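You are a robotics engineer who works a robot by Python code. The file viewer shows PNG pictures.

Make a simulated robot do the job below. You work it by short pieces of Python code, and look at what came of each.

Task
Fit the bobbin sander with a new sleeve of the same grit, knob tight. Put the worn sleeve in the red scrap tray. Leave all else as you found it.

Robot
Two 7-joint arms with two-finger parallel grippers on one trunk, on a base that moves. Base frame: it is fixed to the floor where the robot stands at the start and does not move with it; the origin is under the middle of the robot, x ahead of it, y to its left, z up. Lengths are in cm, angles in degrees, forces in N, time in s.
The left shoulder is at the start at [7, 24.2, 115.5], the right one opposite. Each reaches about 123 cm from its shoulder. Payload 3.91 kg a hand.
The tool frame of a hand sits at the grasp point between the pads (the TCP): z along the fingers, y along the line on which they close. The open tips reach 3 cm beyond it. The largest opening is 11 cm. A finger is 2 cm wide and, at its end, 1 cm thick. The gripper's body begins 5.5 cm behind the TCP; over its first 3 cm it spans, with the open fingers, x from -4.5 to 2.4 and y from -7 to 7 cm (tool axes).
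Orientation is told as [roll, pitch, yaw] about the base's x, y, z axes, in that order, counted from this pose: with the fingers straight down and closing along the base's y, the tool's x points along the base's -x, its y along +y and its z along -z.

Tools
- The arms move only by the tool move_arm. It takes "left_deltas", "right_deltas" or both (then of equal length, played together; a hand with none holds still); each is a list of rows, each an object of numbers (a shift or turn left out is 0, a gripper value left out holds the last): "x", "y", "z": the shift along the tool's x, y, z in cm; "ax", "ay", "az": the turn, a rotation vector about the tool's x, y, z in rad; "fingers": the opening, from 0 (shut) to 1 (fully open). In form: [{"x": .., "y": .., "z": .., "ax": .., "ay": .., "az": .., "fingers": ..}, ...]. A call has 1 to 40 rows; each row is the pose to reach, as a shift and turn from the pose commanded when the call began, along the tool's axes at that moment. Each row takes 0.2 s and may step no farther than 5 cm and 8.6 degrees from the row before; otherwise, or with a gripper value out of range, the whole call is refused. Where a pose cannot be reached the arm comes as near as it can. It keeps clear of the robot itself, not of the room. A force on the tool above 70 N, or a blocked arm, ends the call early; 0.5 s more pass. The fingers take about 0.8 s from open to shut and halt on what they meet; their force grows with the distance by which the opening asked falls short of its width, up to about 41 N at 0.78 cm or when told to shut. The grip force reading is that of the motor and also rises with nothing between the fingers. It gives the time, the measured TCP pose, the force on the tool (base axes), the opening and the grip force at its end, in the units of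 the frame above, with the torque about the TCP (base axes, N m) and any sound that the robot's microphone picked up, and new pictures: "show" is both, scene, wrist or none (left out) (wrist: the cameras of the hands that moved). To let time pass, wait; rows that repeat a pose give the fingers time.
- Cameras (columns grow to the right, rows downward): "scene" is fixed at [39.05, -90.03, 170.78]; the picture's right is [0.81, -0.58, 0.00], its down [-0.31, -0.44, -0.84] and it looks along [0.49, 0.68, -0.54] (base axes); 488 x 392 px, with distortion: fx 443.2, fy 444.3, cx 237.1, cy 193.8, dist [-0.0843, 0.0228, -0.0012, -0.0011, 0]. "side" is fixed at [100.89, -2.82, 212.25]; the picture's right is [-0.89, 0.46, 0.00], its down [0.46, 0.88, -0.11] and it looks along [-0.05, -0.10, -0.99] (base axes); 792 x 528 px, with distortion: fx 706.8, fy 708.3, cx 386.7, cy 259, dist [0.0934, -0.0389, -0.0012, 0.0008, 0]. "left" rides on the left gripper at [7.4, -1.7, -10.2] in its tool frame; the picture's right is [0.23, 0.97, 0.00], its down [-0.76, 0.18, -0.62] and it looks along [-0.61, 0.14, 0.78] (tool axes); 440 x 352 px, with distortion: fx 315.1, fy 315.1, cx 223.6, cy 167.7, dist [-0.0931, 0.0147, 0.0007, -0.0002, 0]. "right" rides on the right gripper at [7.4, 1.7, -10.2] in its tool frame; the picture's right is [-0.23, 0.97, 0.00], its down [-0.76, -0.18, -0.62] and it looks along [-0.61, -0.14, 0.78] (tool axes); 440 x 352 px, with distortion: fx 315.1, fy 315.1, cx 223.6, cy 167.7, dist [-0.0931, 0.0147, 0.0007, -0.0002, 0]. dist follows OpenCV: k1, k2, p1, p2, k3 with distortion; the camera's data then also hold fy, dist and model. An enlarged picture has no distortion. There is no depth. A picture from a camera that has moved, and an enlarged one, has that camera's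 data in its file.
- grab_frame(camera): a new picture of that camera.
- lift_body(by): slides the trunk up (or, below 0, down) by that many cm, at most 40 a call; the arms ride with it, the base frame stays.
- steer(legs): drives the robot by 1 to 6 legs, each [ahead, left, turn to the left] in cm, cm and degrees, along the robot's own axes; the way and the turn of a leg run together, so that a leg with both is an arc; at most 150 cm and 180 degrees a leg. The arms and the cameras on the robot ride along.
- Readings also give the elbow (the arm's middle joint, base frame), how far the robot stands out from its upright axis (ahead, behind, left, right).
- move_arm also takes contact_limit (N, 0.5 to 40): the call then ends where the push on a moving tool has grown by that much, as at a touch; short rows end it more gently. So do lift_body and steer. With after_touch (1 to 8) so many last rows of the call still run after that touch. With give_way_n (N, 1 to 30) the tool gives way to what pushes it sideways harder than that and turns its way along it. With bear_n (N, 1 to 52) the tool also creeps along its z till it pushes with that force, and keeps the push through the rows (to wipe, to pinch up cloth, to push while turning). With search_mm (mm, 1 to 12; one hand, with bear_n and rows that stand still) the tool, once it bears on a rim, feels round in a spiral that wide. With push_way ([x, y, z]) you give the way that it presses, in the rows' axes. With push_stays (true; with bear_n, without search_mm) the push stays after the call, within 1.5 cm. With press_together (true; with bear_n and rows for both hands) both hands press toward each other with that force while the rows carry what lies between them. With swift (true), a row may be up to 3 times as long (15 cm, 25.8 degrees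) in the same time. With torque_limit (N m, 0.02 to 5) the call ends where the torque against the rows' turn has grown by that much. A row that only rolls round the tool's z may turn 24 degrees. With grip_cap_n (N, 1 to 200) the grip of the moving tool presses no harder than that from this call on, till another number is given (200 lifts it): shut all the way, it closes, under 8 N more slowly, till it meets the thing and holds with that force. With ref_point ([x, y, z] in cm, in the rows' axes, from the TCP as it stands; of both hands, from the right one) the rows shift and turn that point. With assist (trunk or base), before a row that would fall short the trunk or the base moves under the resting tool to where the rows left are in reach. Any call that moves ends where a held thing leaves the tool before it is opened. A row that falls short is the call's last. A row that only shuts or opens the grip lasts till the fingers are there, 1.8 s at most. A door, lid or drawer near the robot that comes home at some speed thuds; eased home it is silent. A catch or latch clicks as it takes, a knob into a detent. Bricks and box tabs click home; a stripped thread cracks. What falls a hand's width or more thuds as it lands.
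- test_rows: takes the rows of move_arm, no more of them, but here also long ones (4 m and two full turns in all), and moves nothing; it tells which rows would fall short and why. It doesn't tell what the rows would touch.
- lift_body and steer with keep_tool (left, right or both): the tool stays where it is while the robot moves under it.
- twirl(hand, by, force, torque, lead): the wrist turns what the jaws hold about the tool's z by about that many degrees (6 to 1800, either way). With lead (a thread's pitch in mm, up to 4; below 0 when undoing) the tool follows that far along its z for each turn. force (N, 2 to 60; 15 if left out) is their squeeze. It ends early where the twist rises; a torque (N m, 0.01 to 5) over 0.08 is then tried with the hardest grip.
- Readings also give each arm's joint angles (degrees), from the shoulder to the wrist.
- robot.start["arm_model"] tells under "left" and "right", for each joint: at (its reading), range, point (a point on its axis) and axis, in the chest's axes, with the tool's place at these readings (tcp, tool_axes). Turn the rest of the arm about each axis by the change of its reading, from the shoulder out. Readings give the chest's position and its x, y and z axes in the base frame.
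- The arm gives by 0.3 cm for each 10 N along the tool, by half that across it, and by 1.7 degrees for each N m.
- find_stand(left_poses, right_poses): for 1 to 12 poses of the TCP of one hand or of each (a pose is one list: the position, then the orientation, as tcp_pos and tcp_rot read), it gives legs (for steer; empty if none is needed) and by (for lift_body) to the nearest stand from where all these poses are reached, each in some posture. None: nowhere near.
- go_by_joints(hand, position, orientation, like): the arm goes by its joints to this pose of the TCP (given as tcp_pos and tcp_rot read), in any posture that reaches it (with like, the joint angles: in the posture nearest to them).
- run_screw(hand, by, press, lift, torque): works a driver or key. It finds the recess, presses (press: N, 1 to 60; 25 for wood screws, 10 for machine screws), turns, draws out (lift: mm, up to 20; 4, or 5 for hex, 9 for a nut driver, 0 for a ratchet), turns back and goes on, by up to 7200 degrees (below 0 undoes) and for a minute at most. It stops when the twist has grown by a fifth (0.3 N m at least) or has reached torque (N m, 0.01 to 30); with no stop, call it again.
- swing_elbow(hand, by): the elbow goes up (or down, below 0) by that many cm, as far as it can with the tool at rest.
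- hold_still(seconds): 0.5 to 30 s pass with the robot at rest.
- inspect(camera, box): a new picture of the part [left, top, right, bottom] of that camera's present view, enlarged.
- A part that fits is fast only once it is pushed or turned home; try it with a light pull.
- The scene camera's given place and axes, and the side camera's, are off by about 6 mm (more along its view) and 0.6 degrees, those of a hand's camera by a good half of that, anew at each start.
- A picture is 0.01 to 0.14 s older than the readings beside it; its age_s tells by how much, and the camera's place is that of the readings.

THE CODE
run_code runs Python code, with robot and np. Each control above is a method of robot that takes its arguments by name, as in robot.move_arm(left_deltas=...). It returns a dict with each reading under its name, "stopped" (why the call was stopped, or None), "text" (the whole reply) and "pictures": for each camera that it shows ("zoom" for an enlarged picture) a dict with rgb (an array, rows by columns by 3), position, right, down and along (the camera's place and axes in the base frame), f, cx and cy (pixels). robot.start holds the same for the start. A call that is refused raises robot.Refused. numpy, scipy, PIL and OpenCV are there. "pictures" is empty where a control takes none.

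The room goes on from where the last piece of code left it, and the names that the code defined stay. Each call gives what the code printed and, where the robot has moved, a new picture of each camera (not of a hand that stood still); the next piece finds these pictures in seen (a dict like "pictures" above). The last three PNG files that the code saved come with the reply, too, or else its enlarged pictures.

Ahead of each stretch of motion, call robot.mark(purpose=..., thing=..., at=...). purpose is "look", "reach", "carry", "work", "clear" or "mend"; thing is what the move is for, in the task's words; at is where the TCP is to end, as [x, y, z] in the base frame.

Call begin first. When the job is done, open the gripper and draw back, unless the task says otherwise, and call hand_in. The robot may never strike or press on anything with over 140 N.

Request:
begin()

```text
The code runs in /workdir/runs/start0.
time: 0.0
left_tcp_pos: [61.54, 18.08, 126.88]
left_tcp_rot: [0.1, 0.1, -0.1]
left_force: [-0.7, -0.8, 0.3]
left_wrist_torque: [-0.03, 0.03, 0.0]
left_finger_gap: 10.99
left_grip_force: 0.2
left_joint angles: [99.6, 45.7, -64.7, 115.5, 111.2, -115.2, 76.0]
left_elbow: [46.34, 60.42, 123.79]
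right_tcp_pos: [63.66, -37.84, 126.88]
right_tcp_rot: [0.0, 0.1, -0.1]
right_force: [0.1, -0.2, -0.2]
right_wrist_torque: [-0.02, 0.03, 0.01]
right_finger_gap: 10.99
right_grip_force: 0.1
right_joint angles: [106.0, 63.7, -73.5, 111.2, -71.1, 115.3, -127.1]
right_elbow: [32.82, -71.24, 123.89]
trunk travel left (down, up): [-60.0, 34.0]
robot x, y, heading: [-0.15, 0.38, 0.0]
stands out: [70.2, 27.0, 69.6, 80.4]
chest position: [0.97, -0.22, 115.32]
chest axes: [[1.0, 0.0, -0.0086], [0.0, 1.0, 0.0012], [0.0086, -0.0012, 1.0]]
at 0 s; pictures: scene, right, left, side
```

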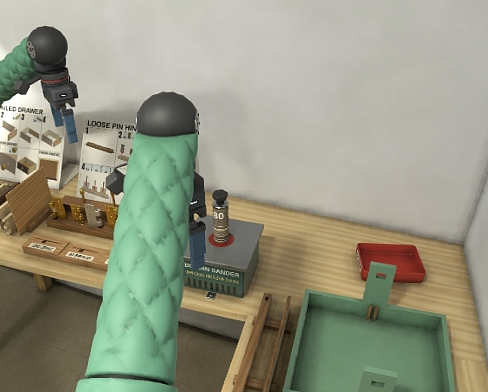

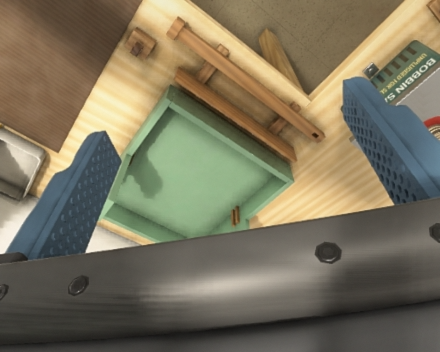

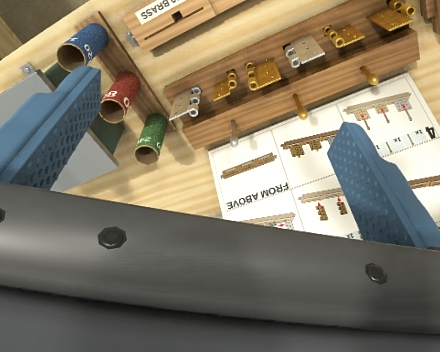

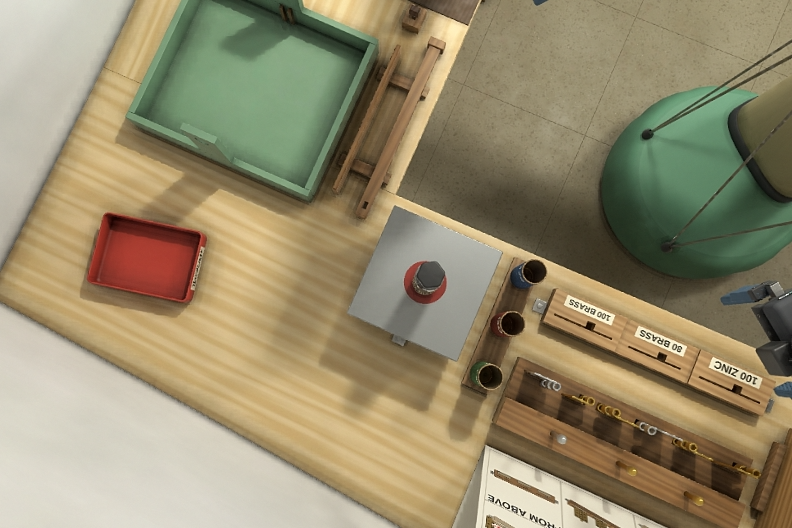

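```python
from PIL import Image
print(robot.start.keys())
def sv(p,name):
    Image.fromarray(p['rgb']).save(name)
r=robot.inspect(camera='scene',box=[170,170,280,310]); z1=r['pictures']['zoom']; sv(z1,'a.png'); print({k:v for k,v in z1.items() if k!='rgb'}, z1['rgb'].shape)
r=robot.inspect(camera='side',box=[340,190,570,410]); z2=r['pictures']['zoom']; sv(z2,'b.png'); print({k:v for k,v in z2.items() if k!='rgb'}, z2['rgb'].shape)
r=robot.inspect(camera='left',box=[20,0,220,180]); z3=r['pictures']['zoom']; sv(z3,'c.png'); print({k:v for k,v in z3.items() if k!='rgb'}, z3['rgb'].shape)
print(robot.start['arm_model'])
for c,p in robot.start['pictures'].items(): print(c,{k:v for k,v in p.items() if k!='rgb'})
```

```text
dict_keys(['stopped', 'text', 'time', 'left_tcp_pos', 'left_tcp_rot', 'left_force', 'left_wrist_torque', 'left_finger_gap', 'left_grip_force', 'left_joint angles', 'left_elbow', 'right_tcp_pos', 'right_tcp_rot', 'right_force', 'right_wrist_torque', 'right_finger_gap', 'right_grip_force', 'right_joint angles', 'right_elbow', 'trunk travel left (down, up)', 'robot x, y, heading', 'stands out', 'chest position', 'chest axes', 'pictures', 'arm_model'])
{'position': array([ 39.05, -90.03, 170.78]), 'right': array([ 0.8134, -0.5816,  0.    ]), 'down': array([-0.3147, -0.4401, -0.841 ]), 'along': array([ 0.4892,  0.6841, -0.5411]), 'f': 1234.1, 'cx': 277.9, 'cy': 66.0, 'age_s': 0.09} (392, 488, 3)
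{'position': array([100.89,  -2.82, 212.25]), 'right': array([-0.8879,  0.46  ,  0.    ]), 'down': array([ 0.457 ,  0.8823, -0.1129]), 'along': array([-0.0519, -0.1003, -0.9936]), 'f': 1690.9, 'cx': 233.9, 'cy': 164.4, 'age_s': 0.076} (524, 792, 3)
{'position': array([ 54.11,  16.34, 137.13]), 'right': array([-0.2288,  0.9734,  0.0022]), 'down': array([0.7616, 0.1776, 0.6233]), 'along': array([ 0.6064,  0.1442, -0.782 ]), 'f': 574.6, 'cx': 421.9, 'cy': 327.5, 'age_s': 0.088} (351, 440, 3)
{'left': {'at': [99.62, 45.72, -64.74, 115.5, 111.16, -115.19, 76.05], 'range': [[-66.0, 170.0], [-23.0, 147.0], [-147.0, 147.0], [2.0, 144.0], [-164.0, 164.0], [-115.0, 115.0], [-172.0, 172.0]], 'point': [[6.01, 15.72, 0.11], [6.01, 24.39, 0.1], [17.16, 36.0, 2.07], [45.27, 60.77, 8.66], [51.86, 48.14, 16.8], [59.05, 18.35, 31.39], [59.13, 18.34, 25.89]], 'axis': [[0.0, -1.0, 0.0012], [-0.1756, 0.0012, 0.9845], [-0.6874, -0.716, -0.1217], [0.4595, -0.2989, -0.8364], [-0.2118, 0.8776, -0.43], [-0.9702, -0.2416, -0.0152], [-0.0159, 0.0012, 0.9999]], 'slides': [False, False, False, False, False, False, False], 'tcp': [59.35, 18.33, 12.39], 'tool_axes': [[-0.9999, -0.0005, -0.0159], [-0.0005, 1.0, -0.0012], [0.0159, -0.0012, -0.9999]]}, 'right': {'at': [106.01, 63.73, -73.49, 111.22, -71.07, 115.32, -127.15], 'range': [[-66.0, 170.0], [-23.0, 147.0], [-147.0, 147.0], [2.0, 144.0], [-164.0, 164.0], [-115.0, 115.0], [-172.0, 172.0]], 'point': [[6.01, -15.45, 0.14], [6.01, -24.11, 0.15], [12.89, -38.66, 2.21], [31.72, -71.02, 8.92], [42.8, -62.04, 17.01], [61.12, -37.58, 31.79], [61.21, -37.59, 26.29]], 'axis': [[0.0, -1.0, 0.0012], [0.284, -0.0011, -0.9588], [0.4243, -0.8966, 0.1267], [-0.5166, -0.1248, 0.8471], [0.5396, 0.7206, 0.4353], [-0.7964, 0.6046, -0.0136], [0.016, -0.0015, -0.9999]],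 'slides': [False, False, False, False, False, False, False], 'tcp': [61.43, -37.61, 12.79], 'tool_axes': [[-0.9999, 0.0009, -0.016], [0.0009, 1.0, -0.0015], [0.016, -0.0015, -0.9999]]}}
scene {'position': array([ 39.05, -90.03, 170.78]), 'right': array([ 0.8134, -0.5816,  0.    ]), 'down': array([-0.3147, -0.4401, -0.841 ]), 'along': array([ 0.4892,  0.6841, -0.5411]), 'f': 443.2, 'cx': 237.1, 'cy': 193.8, 'fy': 444.3, 'dist': array([-0.0843,  0.0228, -0.0012, -0.0011,  0.    ]), 'model': 'radial', 'age_s': 0.09}
right {'position': array([ 56.38, -36.24, 137.26]), 'right': array([ 2.273e-01,  9.738e-01, -4.000e-04]), 'down': array([ 0.7626, -0.1778,  0.6219]), 'along': array([ 0.6056, -0.1416, -0.7831]), 'f': 315.1, 'cx': 223.6, 'cy': 167.7, 'fy': 315.1, 'dist': array([-0.0931,  0.0147,  0.0007, -0.0002,  0.    ]), 'model': 'radial', 'age_s': 0.088}
left {'position': array([ 54.11,  16.34, 137.13]), 'right': array([-0.2288,  0.9734,  0.0022]), 'down': array([0.7616, 0.1776, 0.6233]), 'along': array([ 0.6064,  0.1442, -0.782 ]), 'f': 315.1, 'cx': 223.6, 'cy': 167.7, 'fy': 315.1, 'dist': array([-0.0931,  0.0147,  0.0007, -0.0002,  0.    ]), 'model': 'radial', 'age_s': 0.088}
side {'position': array([100.89,  -2.82, 212.25]), 'right': array([-0.8879,  0.46  ,  0.    ]), 'down': array([ 0.457 ,  0.8823, -0.1129]), 'along': array([-0.0519, -0.1003, -0.9936]), 'f': 706.8, 'cx': 386.7, 'cy': 259.0, 'fy': 708.3, 'dist': array([ 0.0934, -0.0389, -0.0012,  0.0008,  0.    ]), 'model': 'radial', 'age_s': 0.076}
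at 0 s; pictures: a.png, b.png, c.png
```

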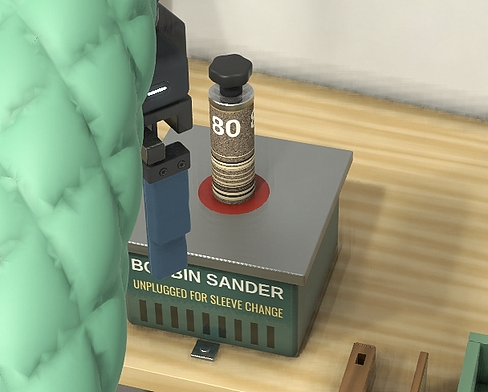

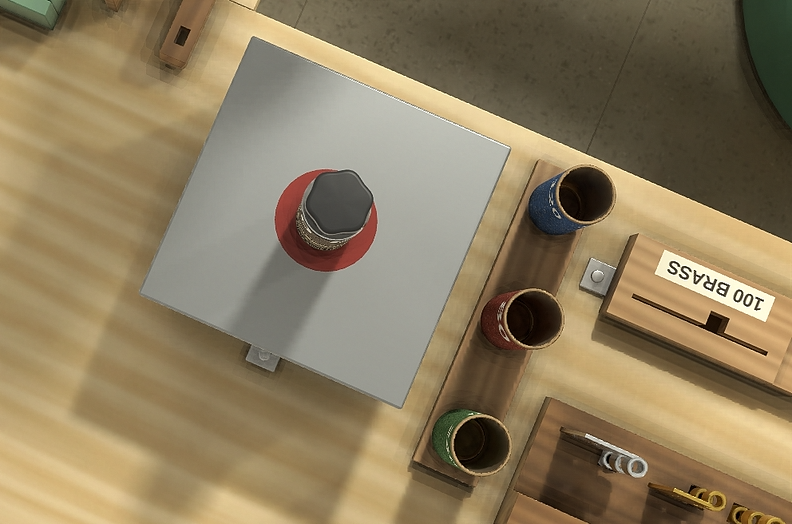

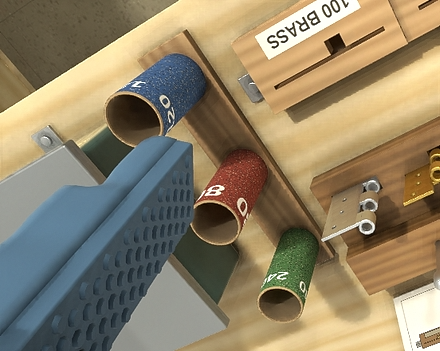

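```python
import cv2
def zoom(cam,box,name,scale=2):
    p=robot.inspect(camera=cam,box=box)['pictures']['zoom']
    im=Image.fromarray(p['rgb']); 
    im.resize((im.width*scale,im.height*scale),Image.BICUBIC).save(name)
    print(name,p['rgb'].shape,p['f'],p['cx'],p['cy'])
    return p
zA=zoom('scene',[182,183,262,253],'a.png')
zB=zoom('side',[385,240,545,350],'b.png',1)
zC=zoom('left',[85,55,165,135],'c.png')
```

```text
a.png (392, 488, 3) 2477.4 328.6 60.3
b.png (524, 792, 3) 3376.7 23.8 90.3
c.png (351, 440, 3) 1323.5 643.6 488.6
at 0 s; pictures: a.png, b.png, c.png
```

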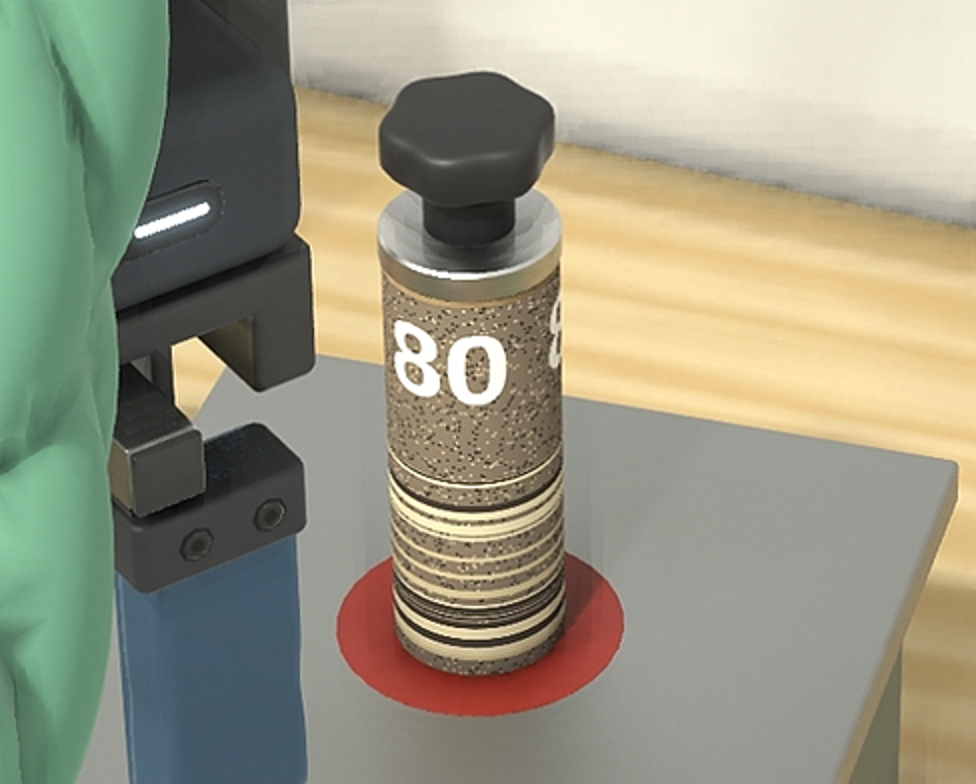

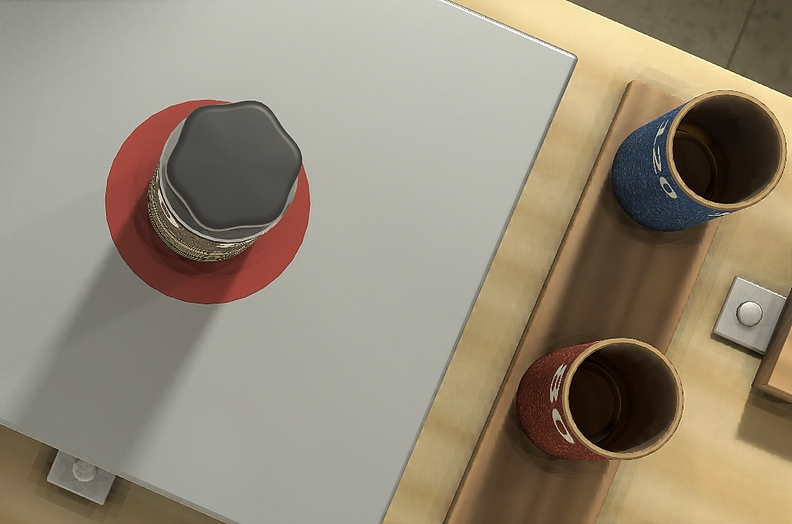

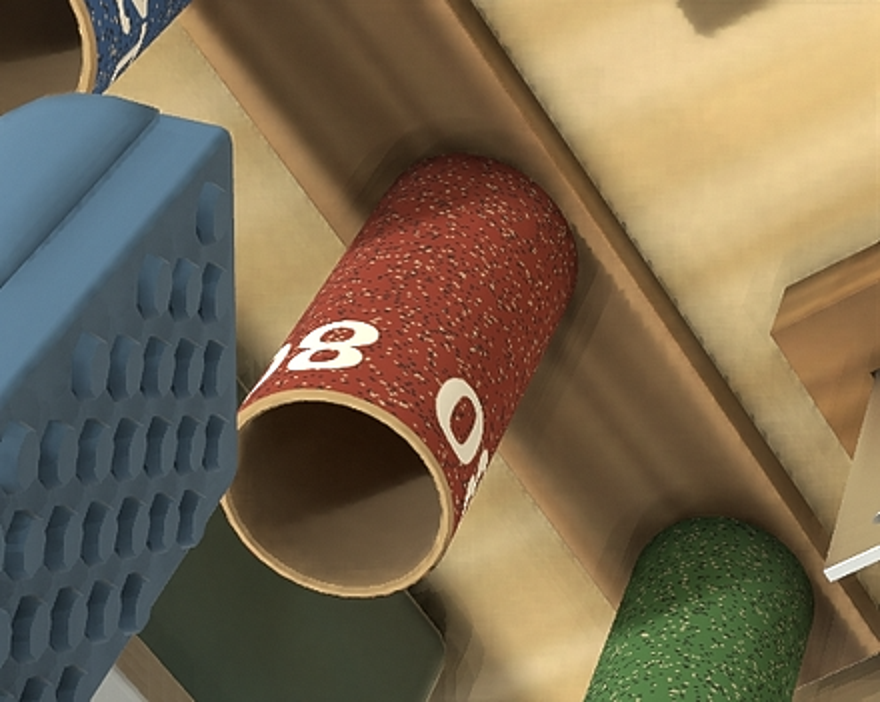

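```python
def ray(p,u,v):
    if 'dist' in p and p.get('dist') is not None:
        K=np.array([[p['f'],0,p['cx']],[0,p.get('fy',p['f']),p['cy']],[0,0,1]])
        x,y=cv2.undistortPoints(np.array([[[u,v]]],float),K,np.array(p['dist'],float))[0,0]
    else:
        x=(u-p['cx'])/p['f']; y=(v-p['cy'])/p['f']
    d=np.array(p['along'])+x*np.array(p['right'])+y*np.array(p['down'])
    return np.array(p['position'],float), d/np.linalg.norm(d)
def tri(*rs):
    A=np.zeros((3,3));b=np.zeros(3)
    for o,d in rs:
        M=np.eye(3)-np.outer(d,d);A+=M;b+=M@o
    X=np.linalg.solve(A,b)
    return X.round(2),[round(float(np.linalg.norm(np.cross(X-o,d))),2) for o,d in rs]
def onz(r,z):
    o,d=r; return (o+d*(z-o[2])/d[2]).round(2)
def proj(p,X):
    v=np.array(X,float)-p['position']; x=v@p['right']/(v@p['along']); y=v@p['down']/(v@p['along'])
    if p.get('dist') is not None:
        k1,k2,p1,p2,k3=p['dist']; r2=x*x+y*y; s=1+k1*r2+k2*r2*r2
        x,y=x*s+2*p1*x*y+p2*(r2+2*x*x), y*s+p1*(r2+2*y*y)+2*p2*x*y
    return np.array([p['f']*x+p['cx'],p.get('fy',p['f'])*y+p['cy']])
print('knob top',tri(ray(zA,467/2,118/2),ray(zB,235,164)))
print('red disc',tri(ray(zA,480/2,625/2),ray(zB,208,201)))
print('table corner far right',tri(ray(z1,353,151),ray(z2,140,294)))
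print('table corner near right',tri(ray(z1,307,277),ray(z2,252,37)))
print('red sleeve top',tri(ray(zC,337/2,492/2),ray(zB,623,399)))
print('blue sleeve top',tri(ray(z3,134,120),ray(z2,585,195)))
print('green sleeve top',tri(ray(z3,281,303),ray(z2,479,445)))
print('table corner far left',tri(ray(z3,230,322),ray(z2,402,408)))
print('table corner near left',tri(ray(z3,66,144),ray(z2,511,148)))
S=robot.start['pictures']
print('tray',tri(ray(S['scene'],357,243),ray(S['side'],192,303)),tri(ray(S['scene'],415,246),ray(S['side'],88,281)),tri(ray(S['scene'],426,279),ray(S['side'],105,212)))
zD=zoom('scene',[340,225,440,305],'a.png')
zE=zoom('side',[60,190,240,320],'b.png',1)
```

```text
knob top (array([ 91.21,  -8.56, 108.72]), [0.55, 0.55])
red disc (array([91.2 , -8.62, 93.81]), [0.54, 0.54])
table corner far right (array([105.18, -10.06,  93.61]), [0.57, 0.57])
table corner near right (array([ 89.8 , -22.65,  93.61]), [0.57, 0.57])
red sleeve top (array([81.02,  4.6 , 93.11]), [0.07, 0.07])
blue sleeve top (array([73.6 , -1.48, 93.07]), [0.0, 0.0])
green sleeve top (array([88.57, 10.62, 92.82]), [0.14, 0.14])
table corner far left (array([92.13,  5.91, 92.68]), [0.15, 0.15])
table corner near left (array([76.7 , -6.79, 93.13]), [0.05, 0.05])
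tray (array([129.49, -25.28,  84.98]), [0.89, 0.89]) (array([143.69, -36.99,  84.71]), [0.39, 0.39]) (array([135.94, -47.2 ,  83.2 ]), [0.05, 0.05])
a.png (392, 488, 3) 2068.9 -483.2 -143.0
b.png (524, 792, 3) 2865.1 1343.2 277.7
at 0 s; pictures: a.png, b.png
```

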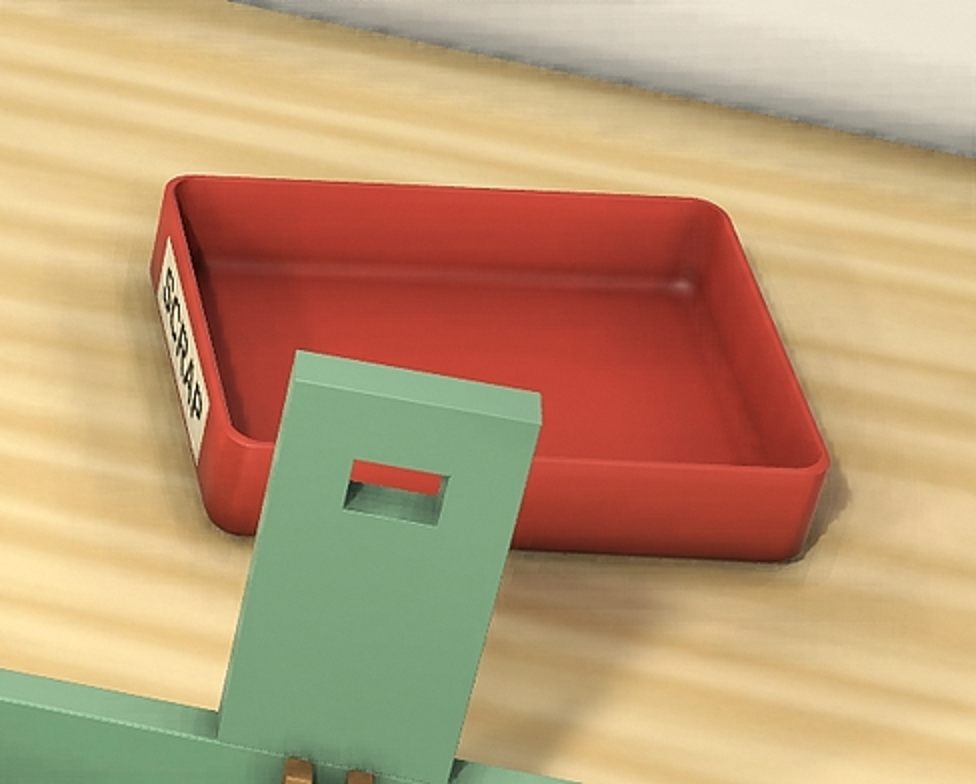

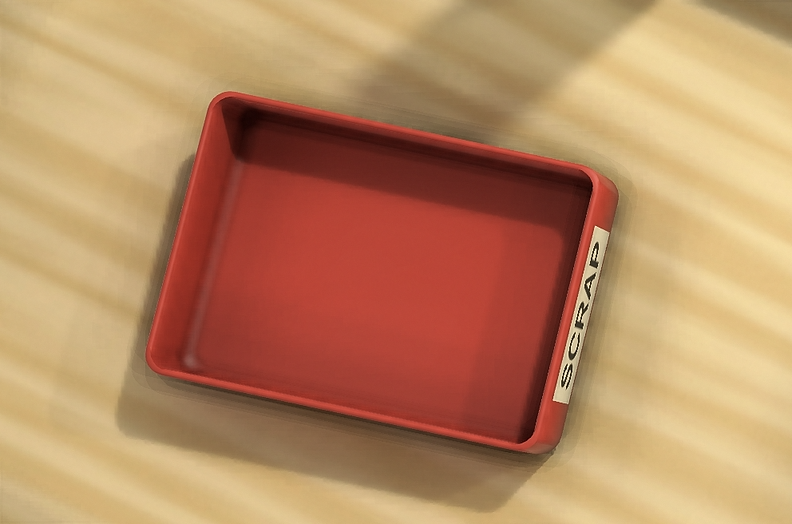

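```python
print('tray corners',[tri(ray(zD,a/2,b/2),ray(zE,c,d)) for a,b,c,d in [(175,179,530,449),(715,202,151,365),(826,464,222,95),(240,440,593,172)]])
sd=S['side']; sc=S['scene']
print('bench inner corner',tri(ray(sd,397,193),ray(sc,253,316)), tri(ray(z2,256,12),ray(z1,338,381)))
print('tab near',tri(ray(z1,205,349),ray(S['right'],372,70)))
print('tab left', tri(ray(z3,46,141),ray(z2,597,276)),tri(ray(z3,249,86),ray(z2,597,276)))
for n,(u,v) in dict(inner=(397,193),edge_r=(483,0),edge_l=(792,378),farcorner=(0,277),far1=(290,470),wall2=(135,0)).items():
    print(n,onz(ray(sd,u,v),80))
for (u,v) in [(601,190),(640,100),(700,277),(620,240)]:
    print('base',onz(ray(sd,u,v),10),onz(ray(sd,u,v),25))
# ortho map at z=80
def ortho(p,z,x0,x1,y0,y1,s):
    xs=np.arange(x1,x0,-1/s); ys=np.arange(y1,y0,-1/s)
    X,Y=np.meshgrid(xs,ys,indexing='ij')
    V=np.stack([X,Y,np.full_like(X,z)],-1)-p['position']
    w=V@p['along']; x=V@p['right']/w; y=V@p['down']/w
    if p.get('dist') is not None:
        k1,k2,p1,p2,k3=p['dist']; r2=x*x+y*y; q=1+k1*r2+k2*r2*r2
        x,y=x*q+2*p1*x*y+p2*(r2+2*x*x), y*q+p1*(r2+2*y*y)+2*p2*x*y
    im=cv2.remap(p['rgb'],(p['f']*x+p['cx']).astype('f4'),(p.get('fy',p['f'])*y+p['cy']).astype('f4'),cv2.INTER_LINEAR)
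    return np.ascontiguousarray(im)
im=ortho(sd,80,-30,180,-110,90,4.5)
for x in range(-20,180,20):
    r=int((180-x)*4.5); cv2.line(im,(0,r),(im.shape[1],r),(255,255,0),1); cv2.putText(im,str(x),(2,r-2),0,0.5,(255,0,255),1)
for y in range(-100,90,20):
    c=int((90-y)*4.5); cv2.line(im,(c,0),(c,im.shape[0]),(255,255,0),1); cv2.putText(im,str(y),(c+2,14),0,0.5,(255,0,255),1)
Image.fromarray(im).save('a.png')
zF=zoom('side',[560,30,792,330],'b.png',1)
zG=zoom('scene',[200,190,245,235],'c.png',2)
```

```text
tray corners [(array([130.18, -25.8 ,  84.95]), [0.45, 0.45]), (array([143.46, -36.87,  85.04]), [0.35, 0.35]), (array([135.44, -46.42,  85.24]), [0.33, 0.33]), (array([122.14, -35.56,  85.22]), [0.3, 0.3])]
bench inner corner (array([ 87.67, -26.96,  81.65]), [1.31, 1.31]) (array([ 88.81, -26.65,  84.28]), [1.96, 1.96])
tab near (array([ 84.51, -13.37,  79.54]), [0.36, 0.36])
tab left (array([ 74.71,   0.22, 102.09]), [4.23, 4.23]) (array([73.09,  4.51, 81.42]), [0.09, 0.09])
inner [ 86.45 -26.46  80.  ]
edge_r [ 54.28 -52.3   80.  ]
edge_l [39.18 36.49 80.  ]
farcorner [158.6  -45.86  80.  ]
far1 [127.12   9.8   80.  ]
wall2 [113.99 -82.8   80.  ]
base [ 26.28 -12.54  10.  ] [ 31.82 -11.82  25.  ]
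base [  3.63 -30.56  10.  ] [ 10.85 -28.5   25.  ]
base [14.17 22.02 10.  ] [20.6  20.17 25.  ]
base [28.61  2.62 10.  ] [33.97  2.22 25.  ]
b.png (524, 792, 3) 1253.0 74.7 398.7
c.png (392, 488, 3) 3857.5 371.2 33.2
at 0 s; pictures: a.png, b.png, c.png
```

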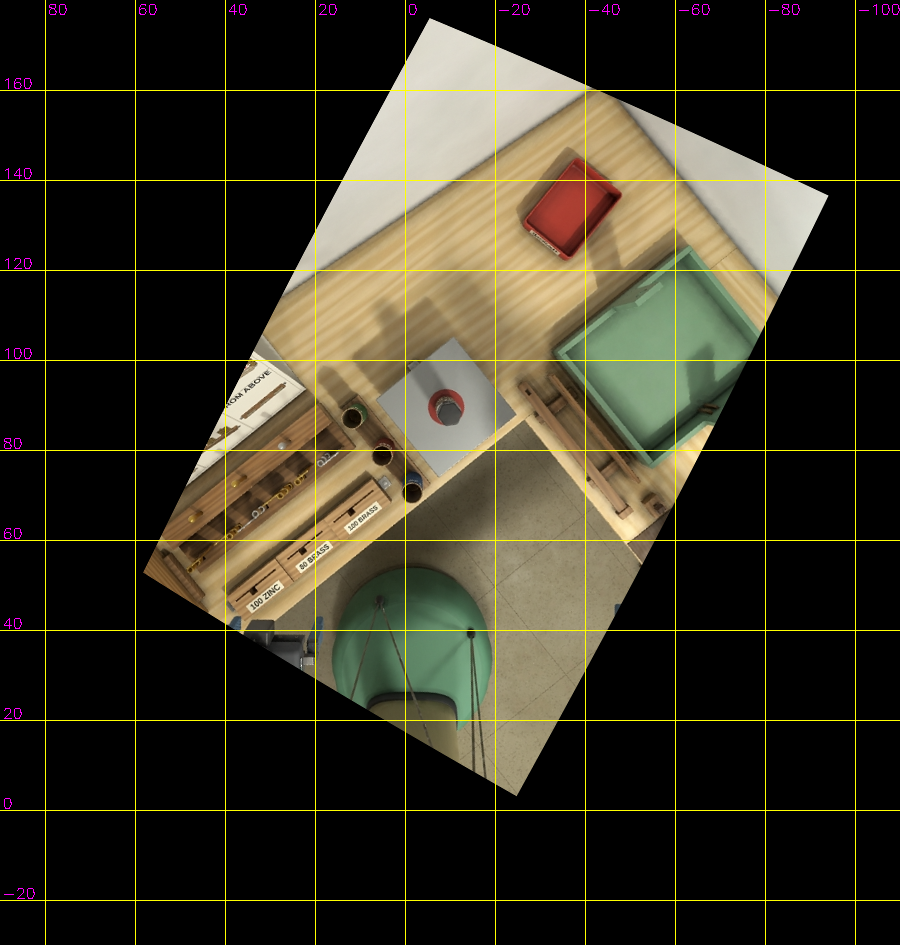

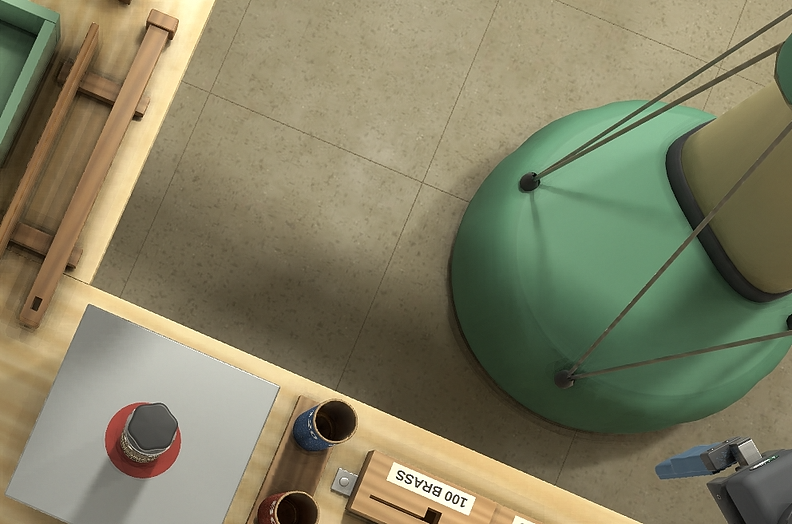

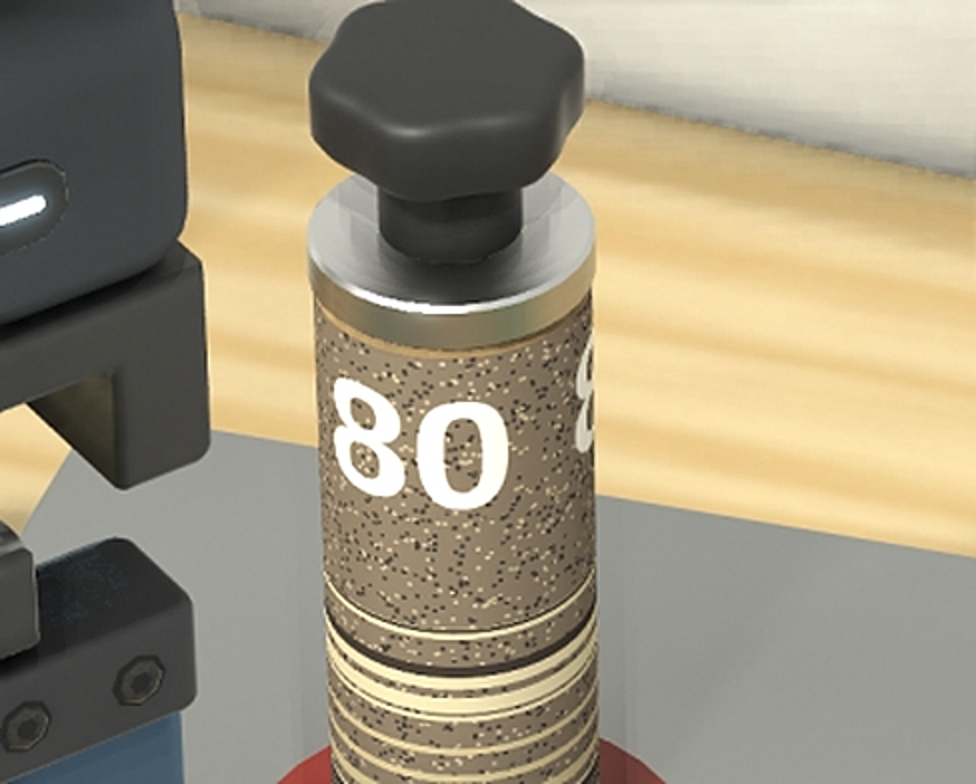

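```python
ax=np.array([91.2,-8.56])
def zat(p,u,v,rad):
    # height of a point on the camera-facing side of a circle of radius rad about the axis
    o,d=ray(p,u,v); h=np.linalg.norm(ax-o[:2])-rad
    return round(o[2]+d[2]*h/np.linalg.norm(d[:2]),2)
print('knob top front',zat(zG,447/2,132/2,1.85),'knob head bottom',zat(zG,430/2,199/2,1.95),'hub bottom',zat(zG,452/2,264/2,1.08))
print('washer top',zat(zG,452/2,310/2,2.17),'washer bottom',zat(zG,452/2,348/2,2.17),'sleeve bottom',zat(zA,480/2,675/2,2.12))
d=np.dot(np.array([91.2,-8.56,106])-zG['position'],zG['along']); print('widths',[round(w/2/zG['f']*d,2) for w in (273,143,287,279)])
print('red sleeve OD', 122/zB['f']*np.dot(np.array([81,4.6,93.1])-zB['position'],zB['along']), 'ID',110/zB['f']*np.dot(np.array([81,4.6,93.1])-zB['position'],zB['along']))
print('box handle',tri(ray(sc,370,263),ray(sd,213,137)),tri(ray(sc,396,266),ray(sd,181,123)))
zH=zoom('scene',[0,80,170,280],'a.png')
zI=zoom('side',[420,330,792,528],'b.png',1)
print(robot.find_stand(left_poses=[[91.2,-8.5,109,0,0,0],[91.2,-8.5,120,0,0,0]],right_poses=[[91.2,-8.5,104,0,0,0],[91.2,-8.5,120,0,0,0],[81,4.6,92,0,0,40],[132.8,-36.2,84,0,0,-40],[132.8,-36.2,100,0,0,-40]]))
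```

```text
knob top front 108.65 knob head bottom 107.54 hub bottom 105.78
washer top 105.7 washer bottom 105.01 sleeve bottom 93.86
widths [np.float64(4.12), np.float64(2.16), np.float64(4.33), np.float64(4.21)]
red sleeve OD 4.287739985784938 ID 3.865995069150355
box handle (array([110.73, -44.37, 100.54]), [0.12, 0.12]) (array([114.4 , -48.81, 100.79]), [0.12, 0.12])
a.png (392, 488, 3) 847.6 506.0 222.5
b.png (524, 792, 3) 1547.4 -72.0 -62.1
{'stopped': None, 'text': 'legs: [[45.0, 0.0, 0.0]]\nby: 0.0', 'legs': [[45.0, 0.0, 0.0]], 'by': 0.0, 'pictures': {}}
at 0 s; pictures: scene, side, a.png, b.png
```

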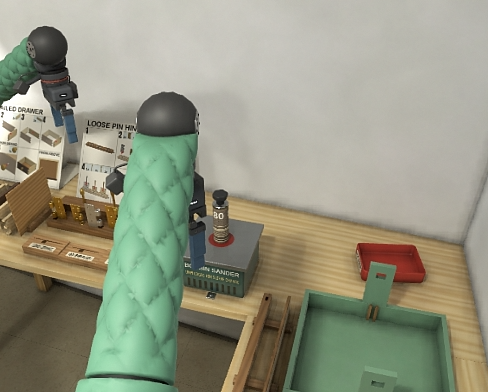

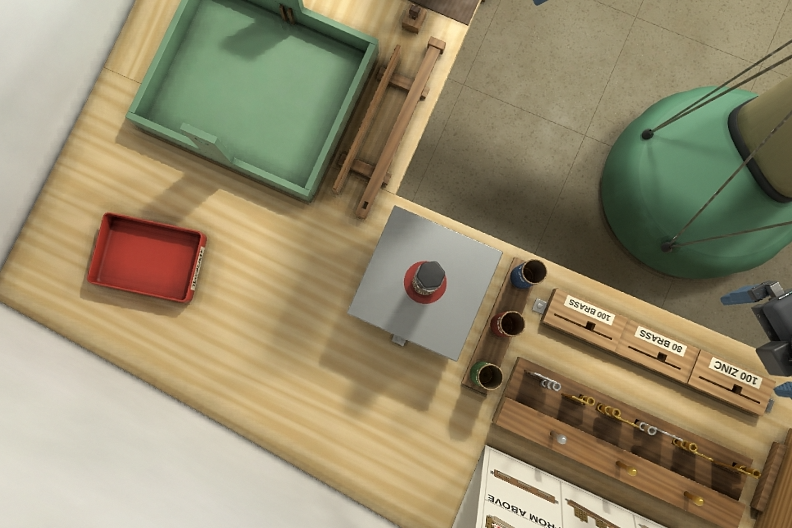

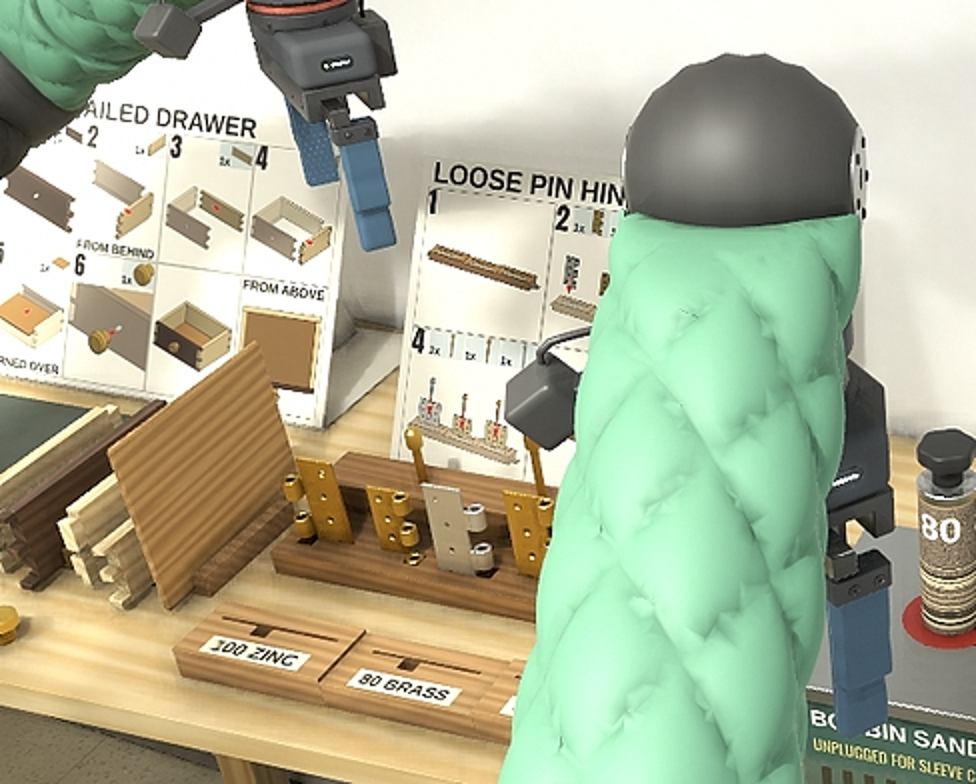

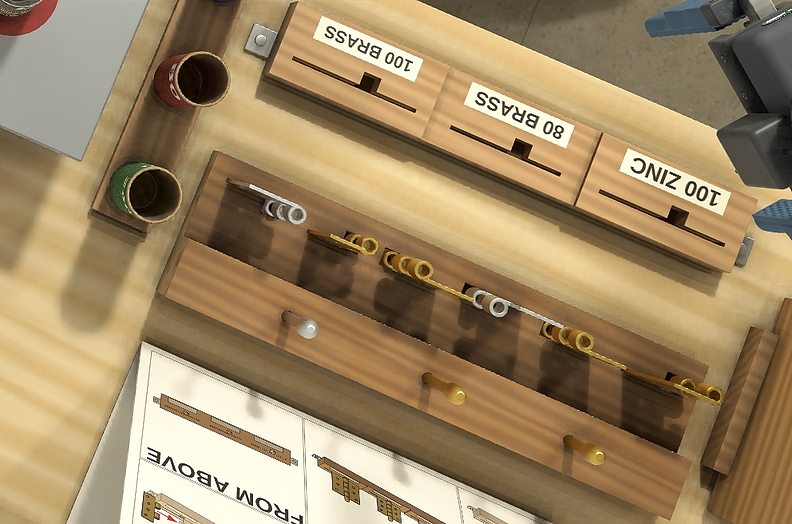

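```python
from scipy.spatial.transform import Rotation as Ro, Slerp
R0=np.diag([-1.,1,-1])
def Rm(rpy): return Ro.from_euler('xyz',rpy,degrees=True).as_matrix()@R0
def rpy_of(R): return Ro.from_matrix(R@R0.T).as_euler('xyz',degrees=True)
for (u,v) in [(433/2,157/2),(365/2,100/2),(256/2,342/2)]:
    o,d=ray(zH,u,v)
    print([ (o+d*(y-o[1])/d[1]).round(0).tolist() for y in (45,55,65,75,85)])
print('poster bottom corner',onz(ray(zI,142,343),80))
im=ortho(zB,108.5,88,94.4,-11.2,-4.8,100); Image.fromarray(im).save('a.png')
g=cv2.cvtColor(im,cv2.COLOR_RGB2GRAY)
print(onz(ray(zB,235,164),108.6))
```

```text
[[76.0, 45.0, 115.0], [79.0, 55.0, 110.0], [82.0, 65.0, 106.0], [85.0, 75.0, 102.0], [87.0, 85.0, 98.0]]
[[72.0, 45.0, 121.0], [74.0, 55.0, 117.0], [77.0, 65.0, 113.0], [79.0, 75.0, 109.0], [82.0, 85.0, 106.0]]
[[59.0, 45.0, 103.0], [61.0, 55.0, 98.0], [62.0, 65.0, 92.0], [64.0, 75.0, 87.0], [65.0, 85.0, 82.0]]
poster bottom corner [93.77 22.29 80.  ]
[ 90.75  -8.26 108.6 ]
at 0 s; pictures: a.png
```

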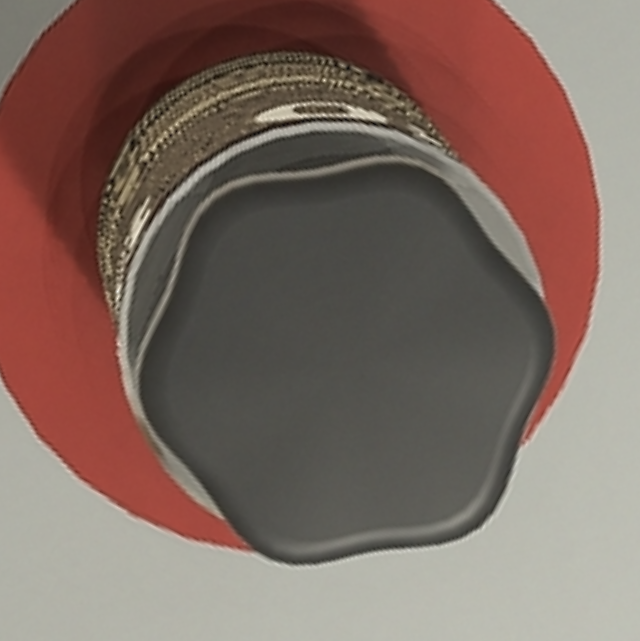

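```python
ST=dict(robot.start)
def upd(r,show=True):
    global ST
    for k,v in r.items():
        if k!='pictures': ST[k]=v
    if show: print(r['text'])
    return r
robot.mark(purpose='reach',thing='knob of the bobbin sander',at=[85.7,12.1,126.9])
r=upd(robot.steer(legs=[[26.7,-18.8,10]]))
```

```text
time: 3.5
left_tcp_pos: [85.74, 11.69, 126.74]
left_tcp_rot: [0.2, 0.2, 10.0]
left_force: [-0.1, -0.1, 0.1]
left_wrist_torque: [0.0, 0.01, -0.03]
left_finger_gap: 10.99
left_grip_force: 0.1
left_joint angles: [99.6, 45.7, -64.8, 115.5, 111.2, -115.2, 76.1]
left_elbow: [63.21, 50.96, 123.86]
right_tcp_pos: [97.4, -42.97, 126.99]
right_tcp_rot: [0.1, 0.1, 9.8]
right_force: [0.0, -0.1, -0.3]
right_wrist_torque: [0.01, -0.01, -0.01]
right_finger_gap: 10.99
right_grip_force: 0.0
right_joint angles: [105.9, 63.7, -73.5, 111.2, -71.0, 115.3, -127.1]
right_elbow: [72.24, -81.05, 124.1]
trunk travel left (down, up): [-60.0, 34.0]
robot x, y, heading: [28.03, -16.56, 9.6]
stands out: [70.3, 27.0, 69.6, 80.4]
chest position: [29.12, -16.6, 115.45]
chest axes: [[0.9852, 0.1711, -0.0089], [-0.1711, 0.9852, 0.0014], [0.009, 0.0002, 1.0]]
at 4 s; pictures: scene, right, left, side
```

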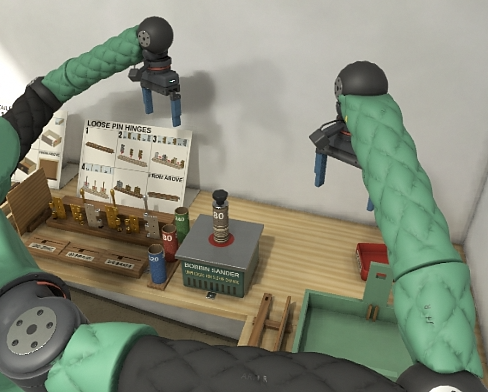

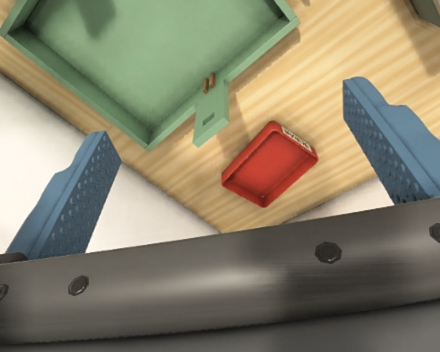

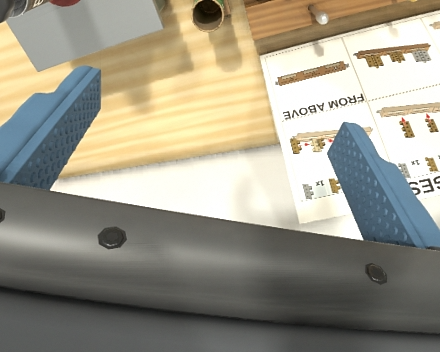

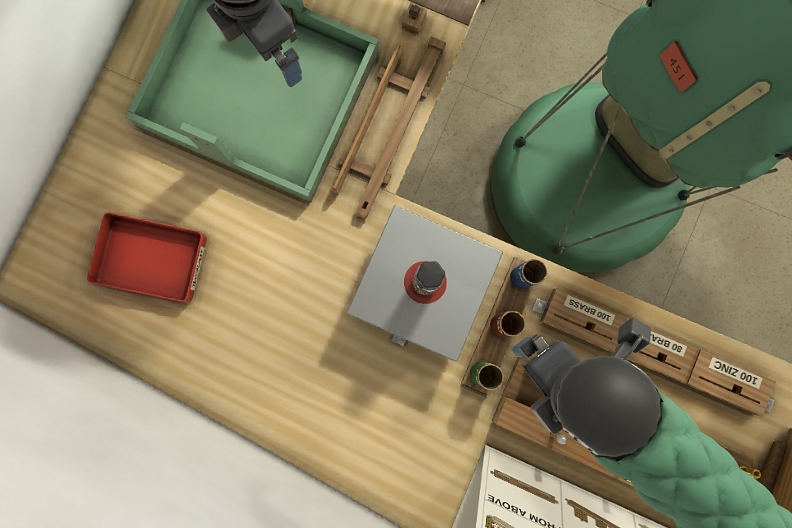

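```python
def pose(h): return np.array(ST[h+'_tcp_pos'],float), Rm(ST[h+'_tcp_rot'])
def path(h,wps,step=3.5,rstep=7.0,n=None,start=None,smooth=1.5):
    """wps: list of (pos, rpy or None, fingers or None). Rows along a rounded path, eased at both ends."""
    p0,Rs=start if start is not None else pose(h)
    P=[p0];Q=[Rs];F=[ST[h+'_finger_gap']/11]; anyf=any(w[2] is not None for w in wps)
    for p,o,f in wps:
        P.append(np.array(p,float) if p is not None else P[-1]); Q.append(Rm(o) if o is not None else Q[-1]); F.append(f if f is not None else F[-1])
    L=[0]
    for i in range(1,len(P)):
        a=np.degrees(Ro.from_matrix(Q[i-1].T@Q[i]).magnitude())
        L.append(L[-1]+max(np.linalg.norm(P[i]-P[i-1])/step,a/rstep,1e-3))
    L=np.array(L); T=L[-1]
    if n is None: n=int(np.ceil(T))+1
    sl=Slerp(L,Ro.from_matrix(np.array(Q)))
    w=np.ones(n)
    if n>2: w[0]=w[-1]=0.5
    s=np.cumsum(w)/w.sum()*T; s[-1]=T
    rows=[]
    P=np.array(P)
    for t in s:
        hw=min(smooth,t,T-t)
        ts=np.clip(np.linspace(t-hw,t+hw,9),0,T)
        p=np.array([np.interp(ts,L,P[:,k]).mean() for k in range(3)])
        R=sl(min(t,T)).as_matrix()
        d=Rs.T@(p-p0); rv=Ro.from_matrix(Rs.T@R).as_rotvec()
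        row=dict(x=float(d[0]),y=float(d[1]),z=float(d[2]),ax=float(rv[0]),ay=float(rv[1]),az=float(rv[2]))
        if anyf: row['fingers']=float(np.clip(np.interp(t,L,F),0,1))
        rows.append(row)
    return rows
def brief(r,hs=('left','right')):
    print('t',r.get('time'),'stopped',r.get('stopped'))
    for h in hs: print(h,r[h+'_tcp_pos'],r[h+'_tcp_rot'],'F',r[h+'_force'],'T',r[h+'_wrist_torque'],'gap',r[h+'_finger_gap'],'grip',r[h+'_grip_force'],'J',r[h+'_joint angles'],'elb',r[h+'_elbow'])
    for l in r['text'].split('\n'):
        if not any(l.startswith(k) for k in ('time','left_','right_','trunk','robot x','stands','chest')): print('  |',l)
rows=path('left',[([91.2,-8.5,115.0],[0,0,-22.4],0.56)])
print(len(rows),robot.test_rows(left_deltas=rows)['text'])
robot.mark(purpose='reach',thing='knob of the bobbin sander',at=[91.2,-8.5,115.0])
r=upd(robot.move_arm(left_deltas=rows),False); brief(r,['left'])
zL1=zoom('left',[130,10,330,170],'a.png')
zS1=zoom('scene',[180,150,270,250],'b.png')
```

```text
8 every row is in reach
t 6.3 stopped None
left [91.03, -8.5, 115.04] [0.0, -0.2, -22.8] F [-0.5, -0.5, -0.1] T [0.02, -0.02, 0.02] gap 6.17 grip 0.1 J [101.1, 27.9, -81.0, 112.5, 104.0, -98.8, 53.8] elb [74.99, 38.56, 125.72]
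  | left joints allow a turn about the tool's z of: [220.0, -120.0]
a.png (351, 440, 3) 666.5 205.6 345.8
b.png (392, 488, 3) 1735.7 291.4 171.3
at 6 s; pictures: scene, left, side, a.png, b.png
```

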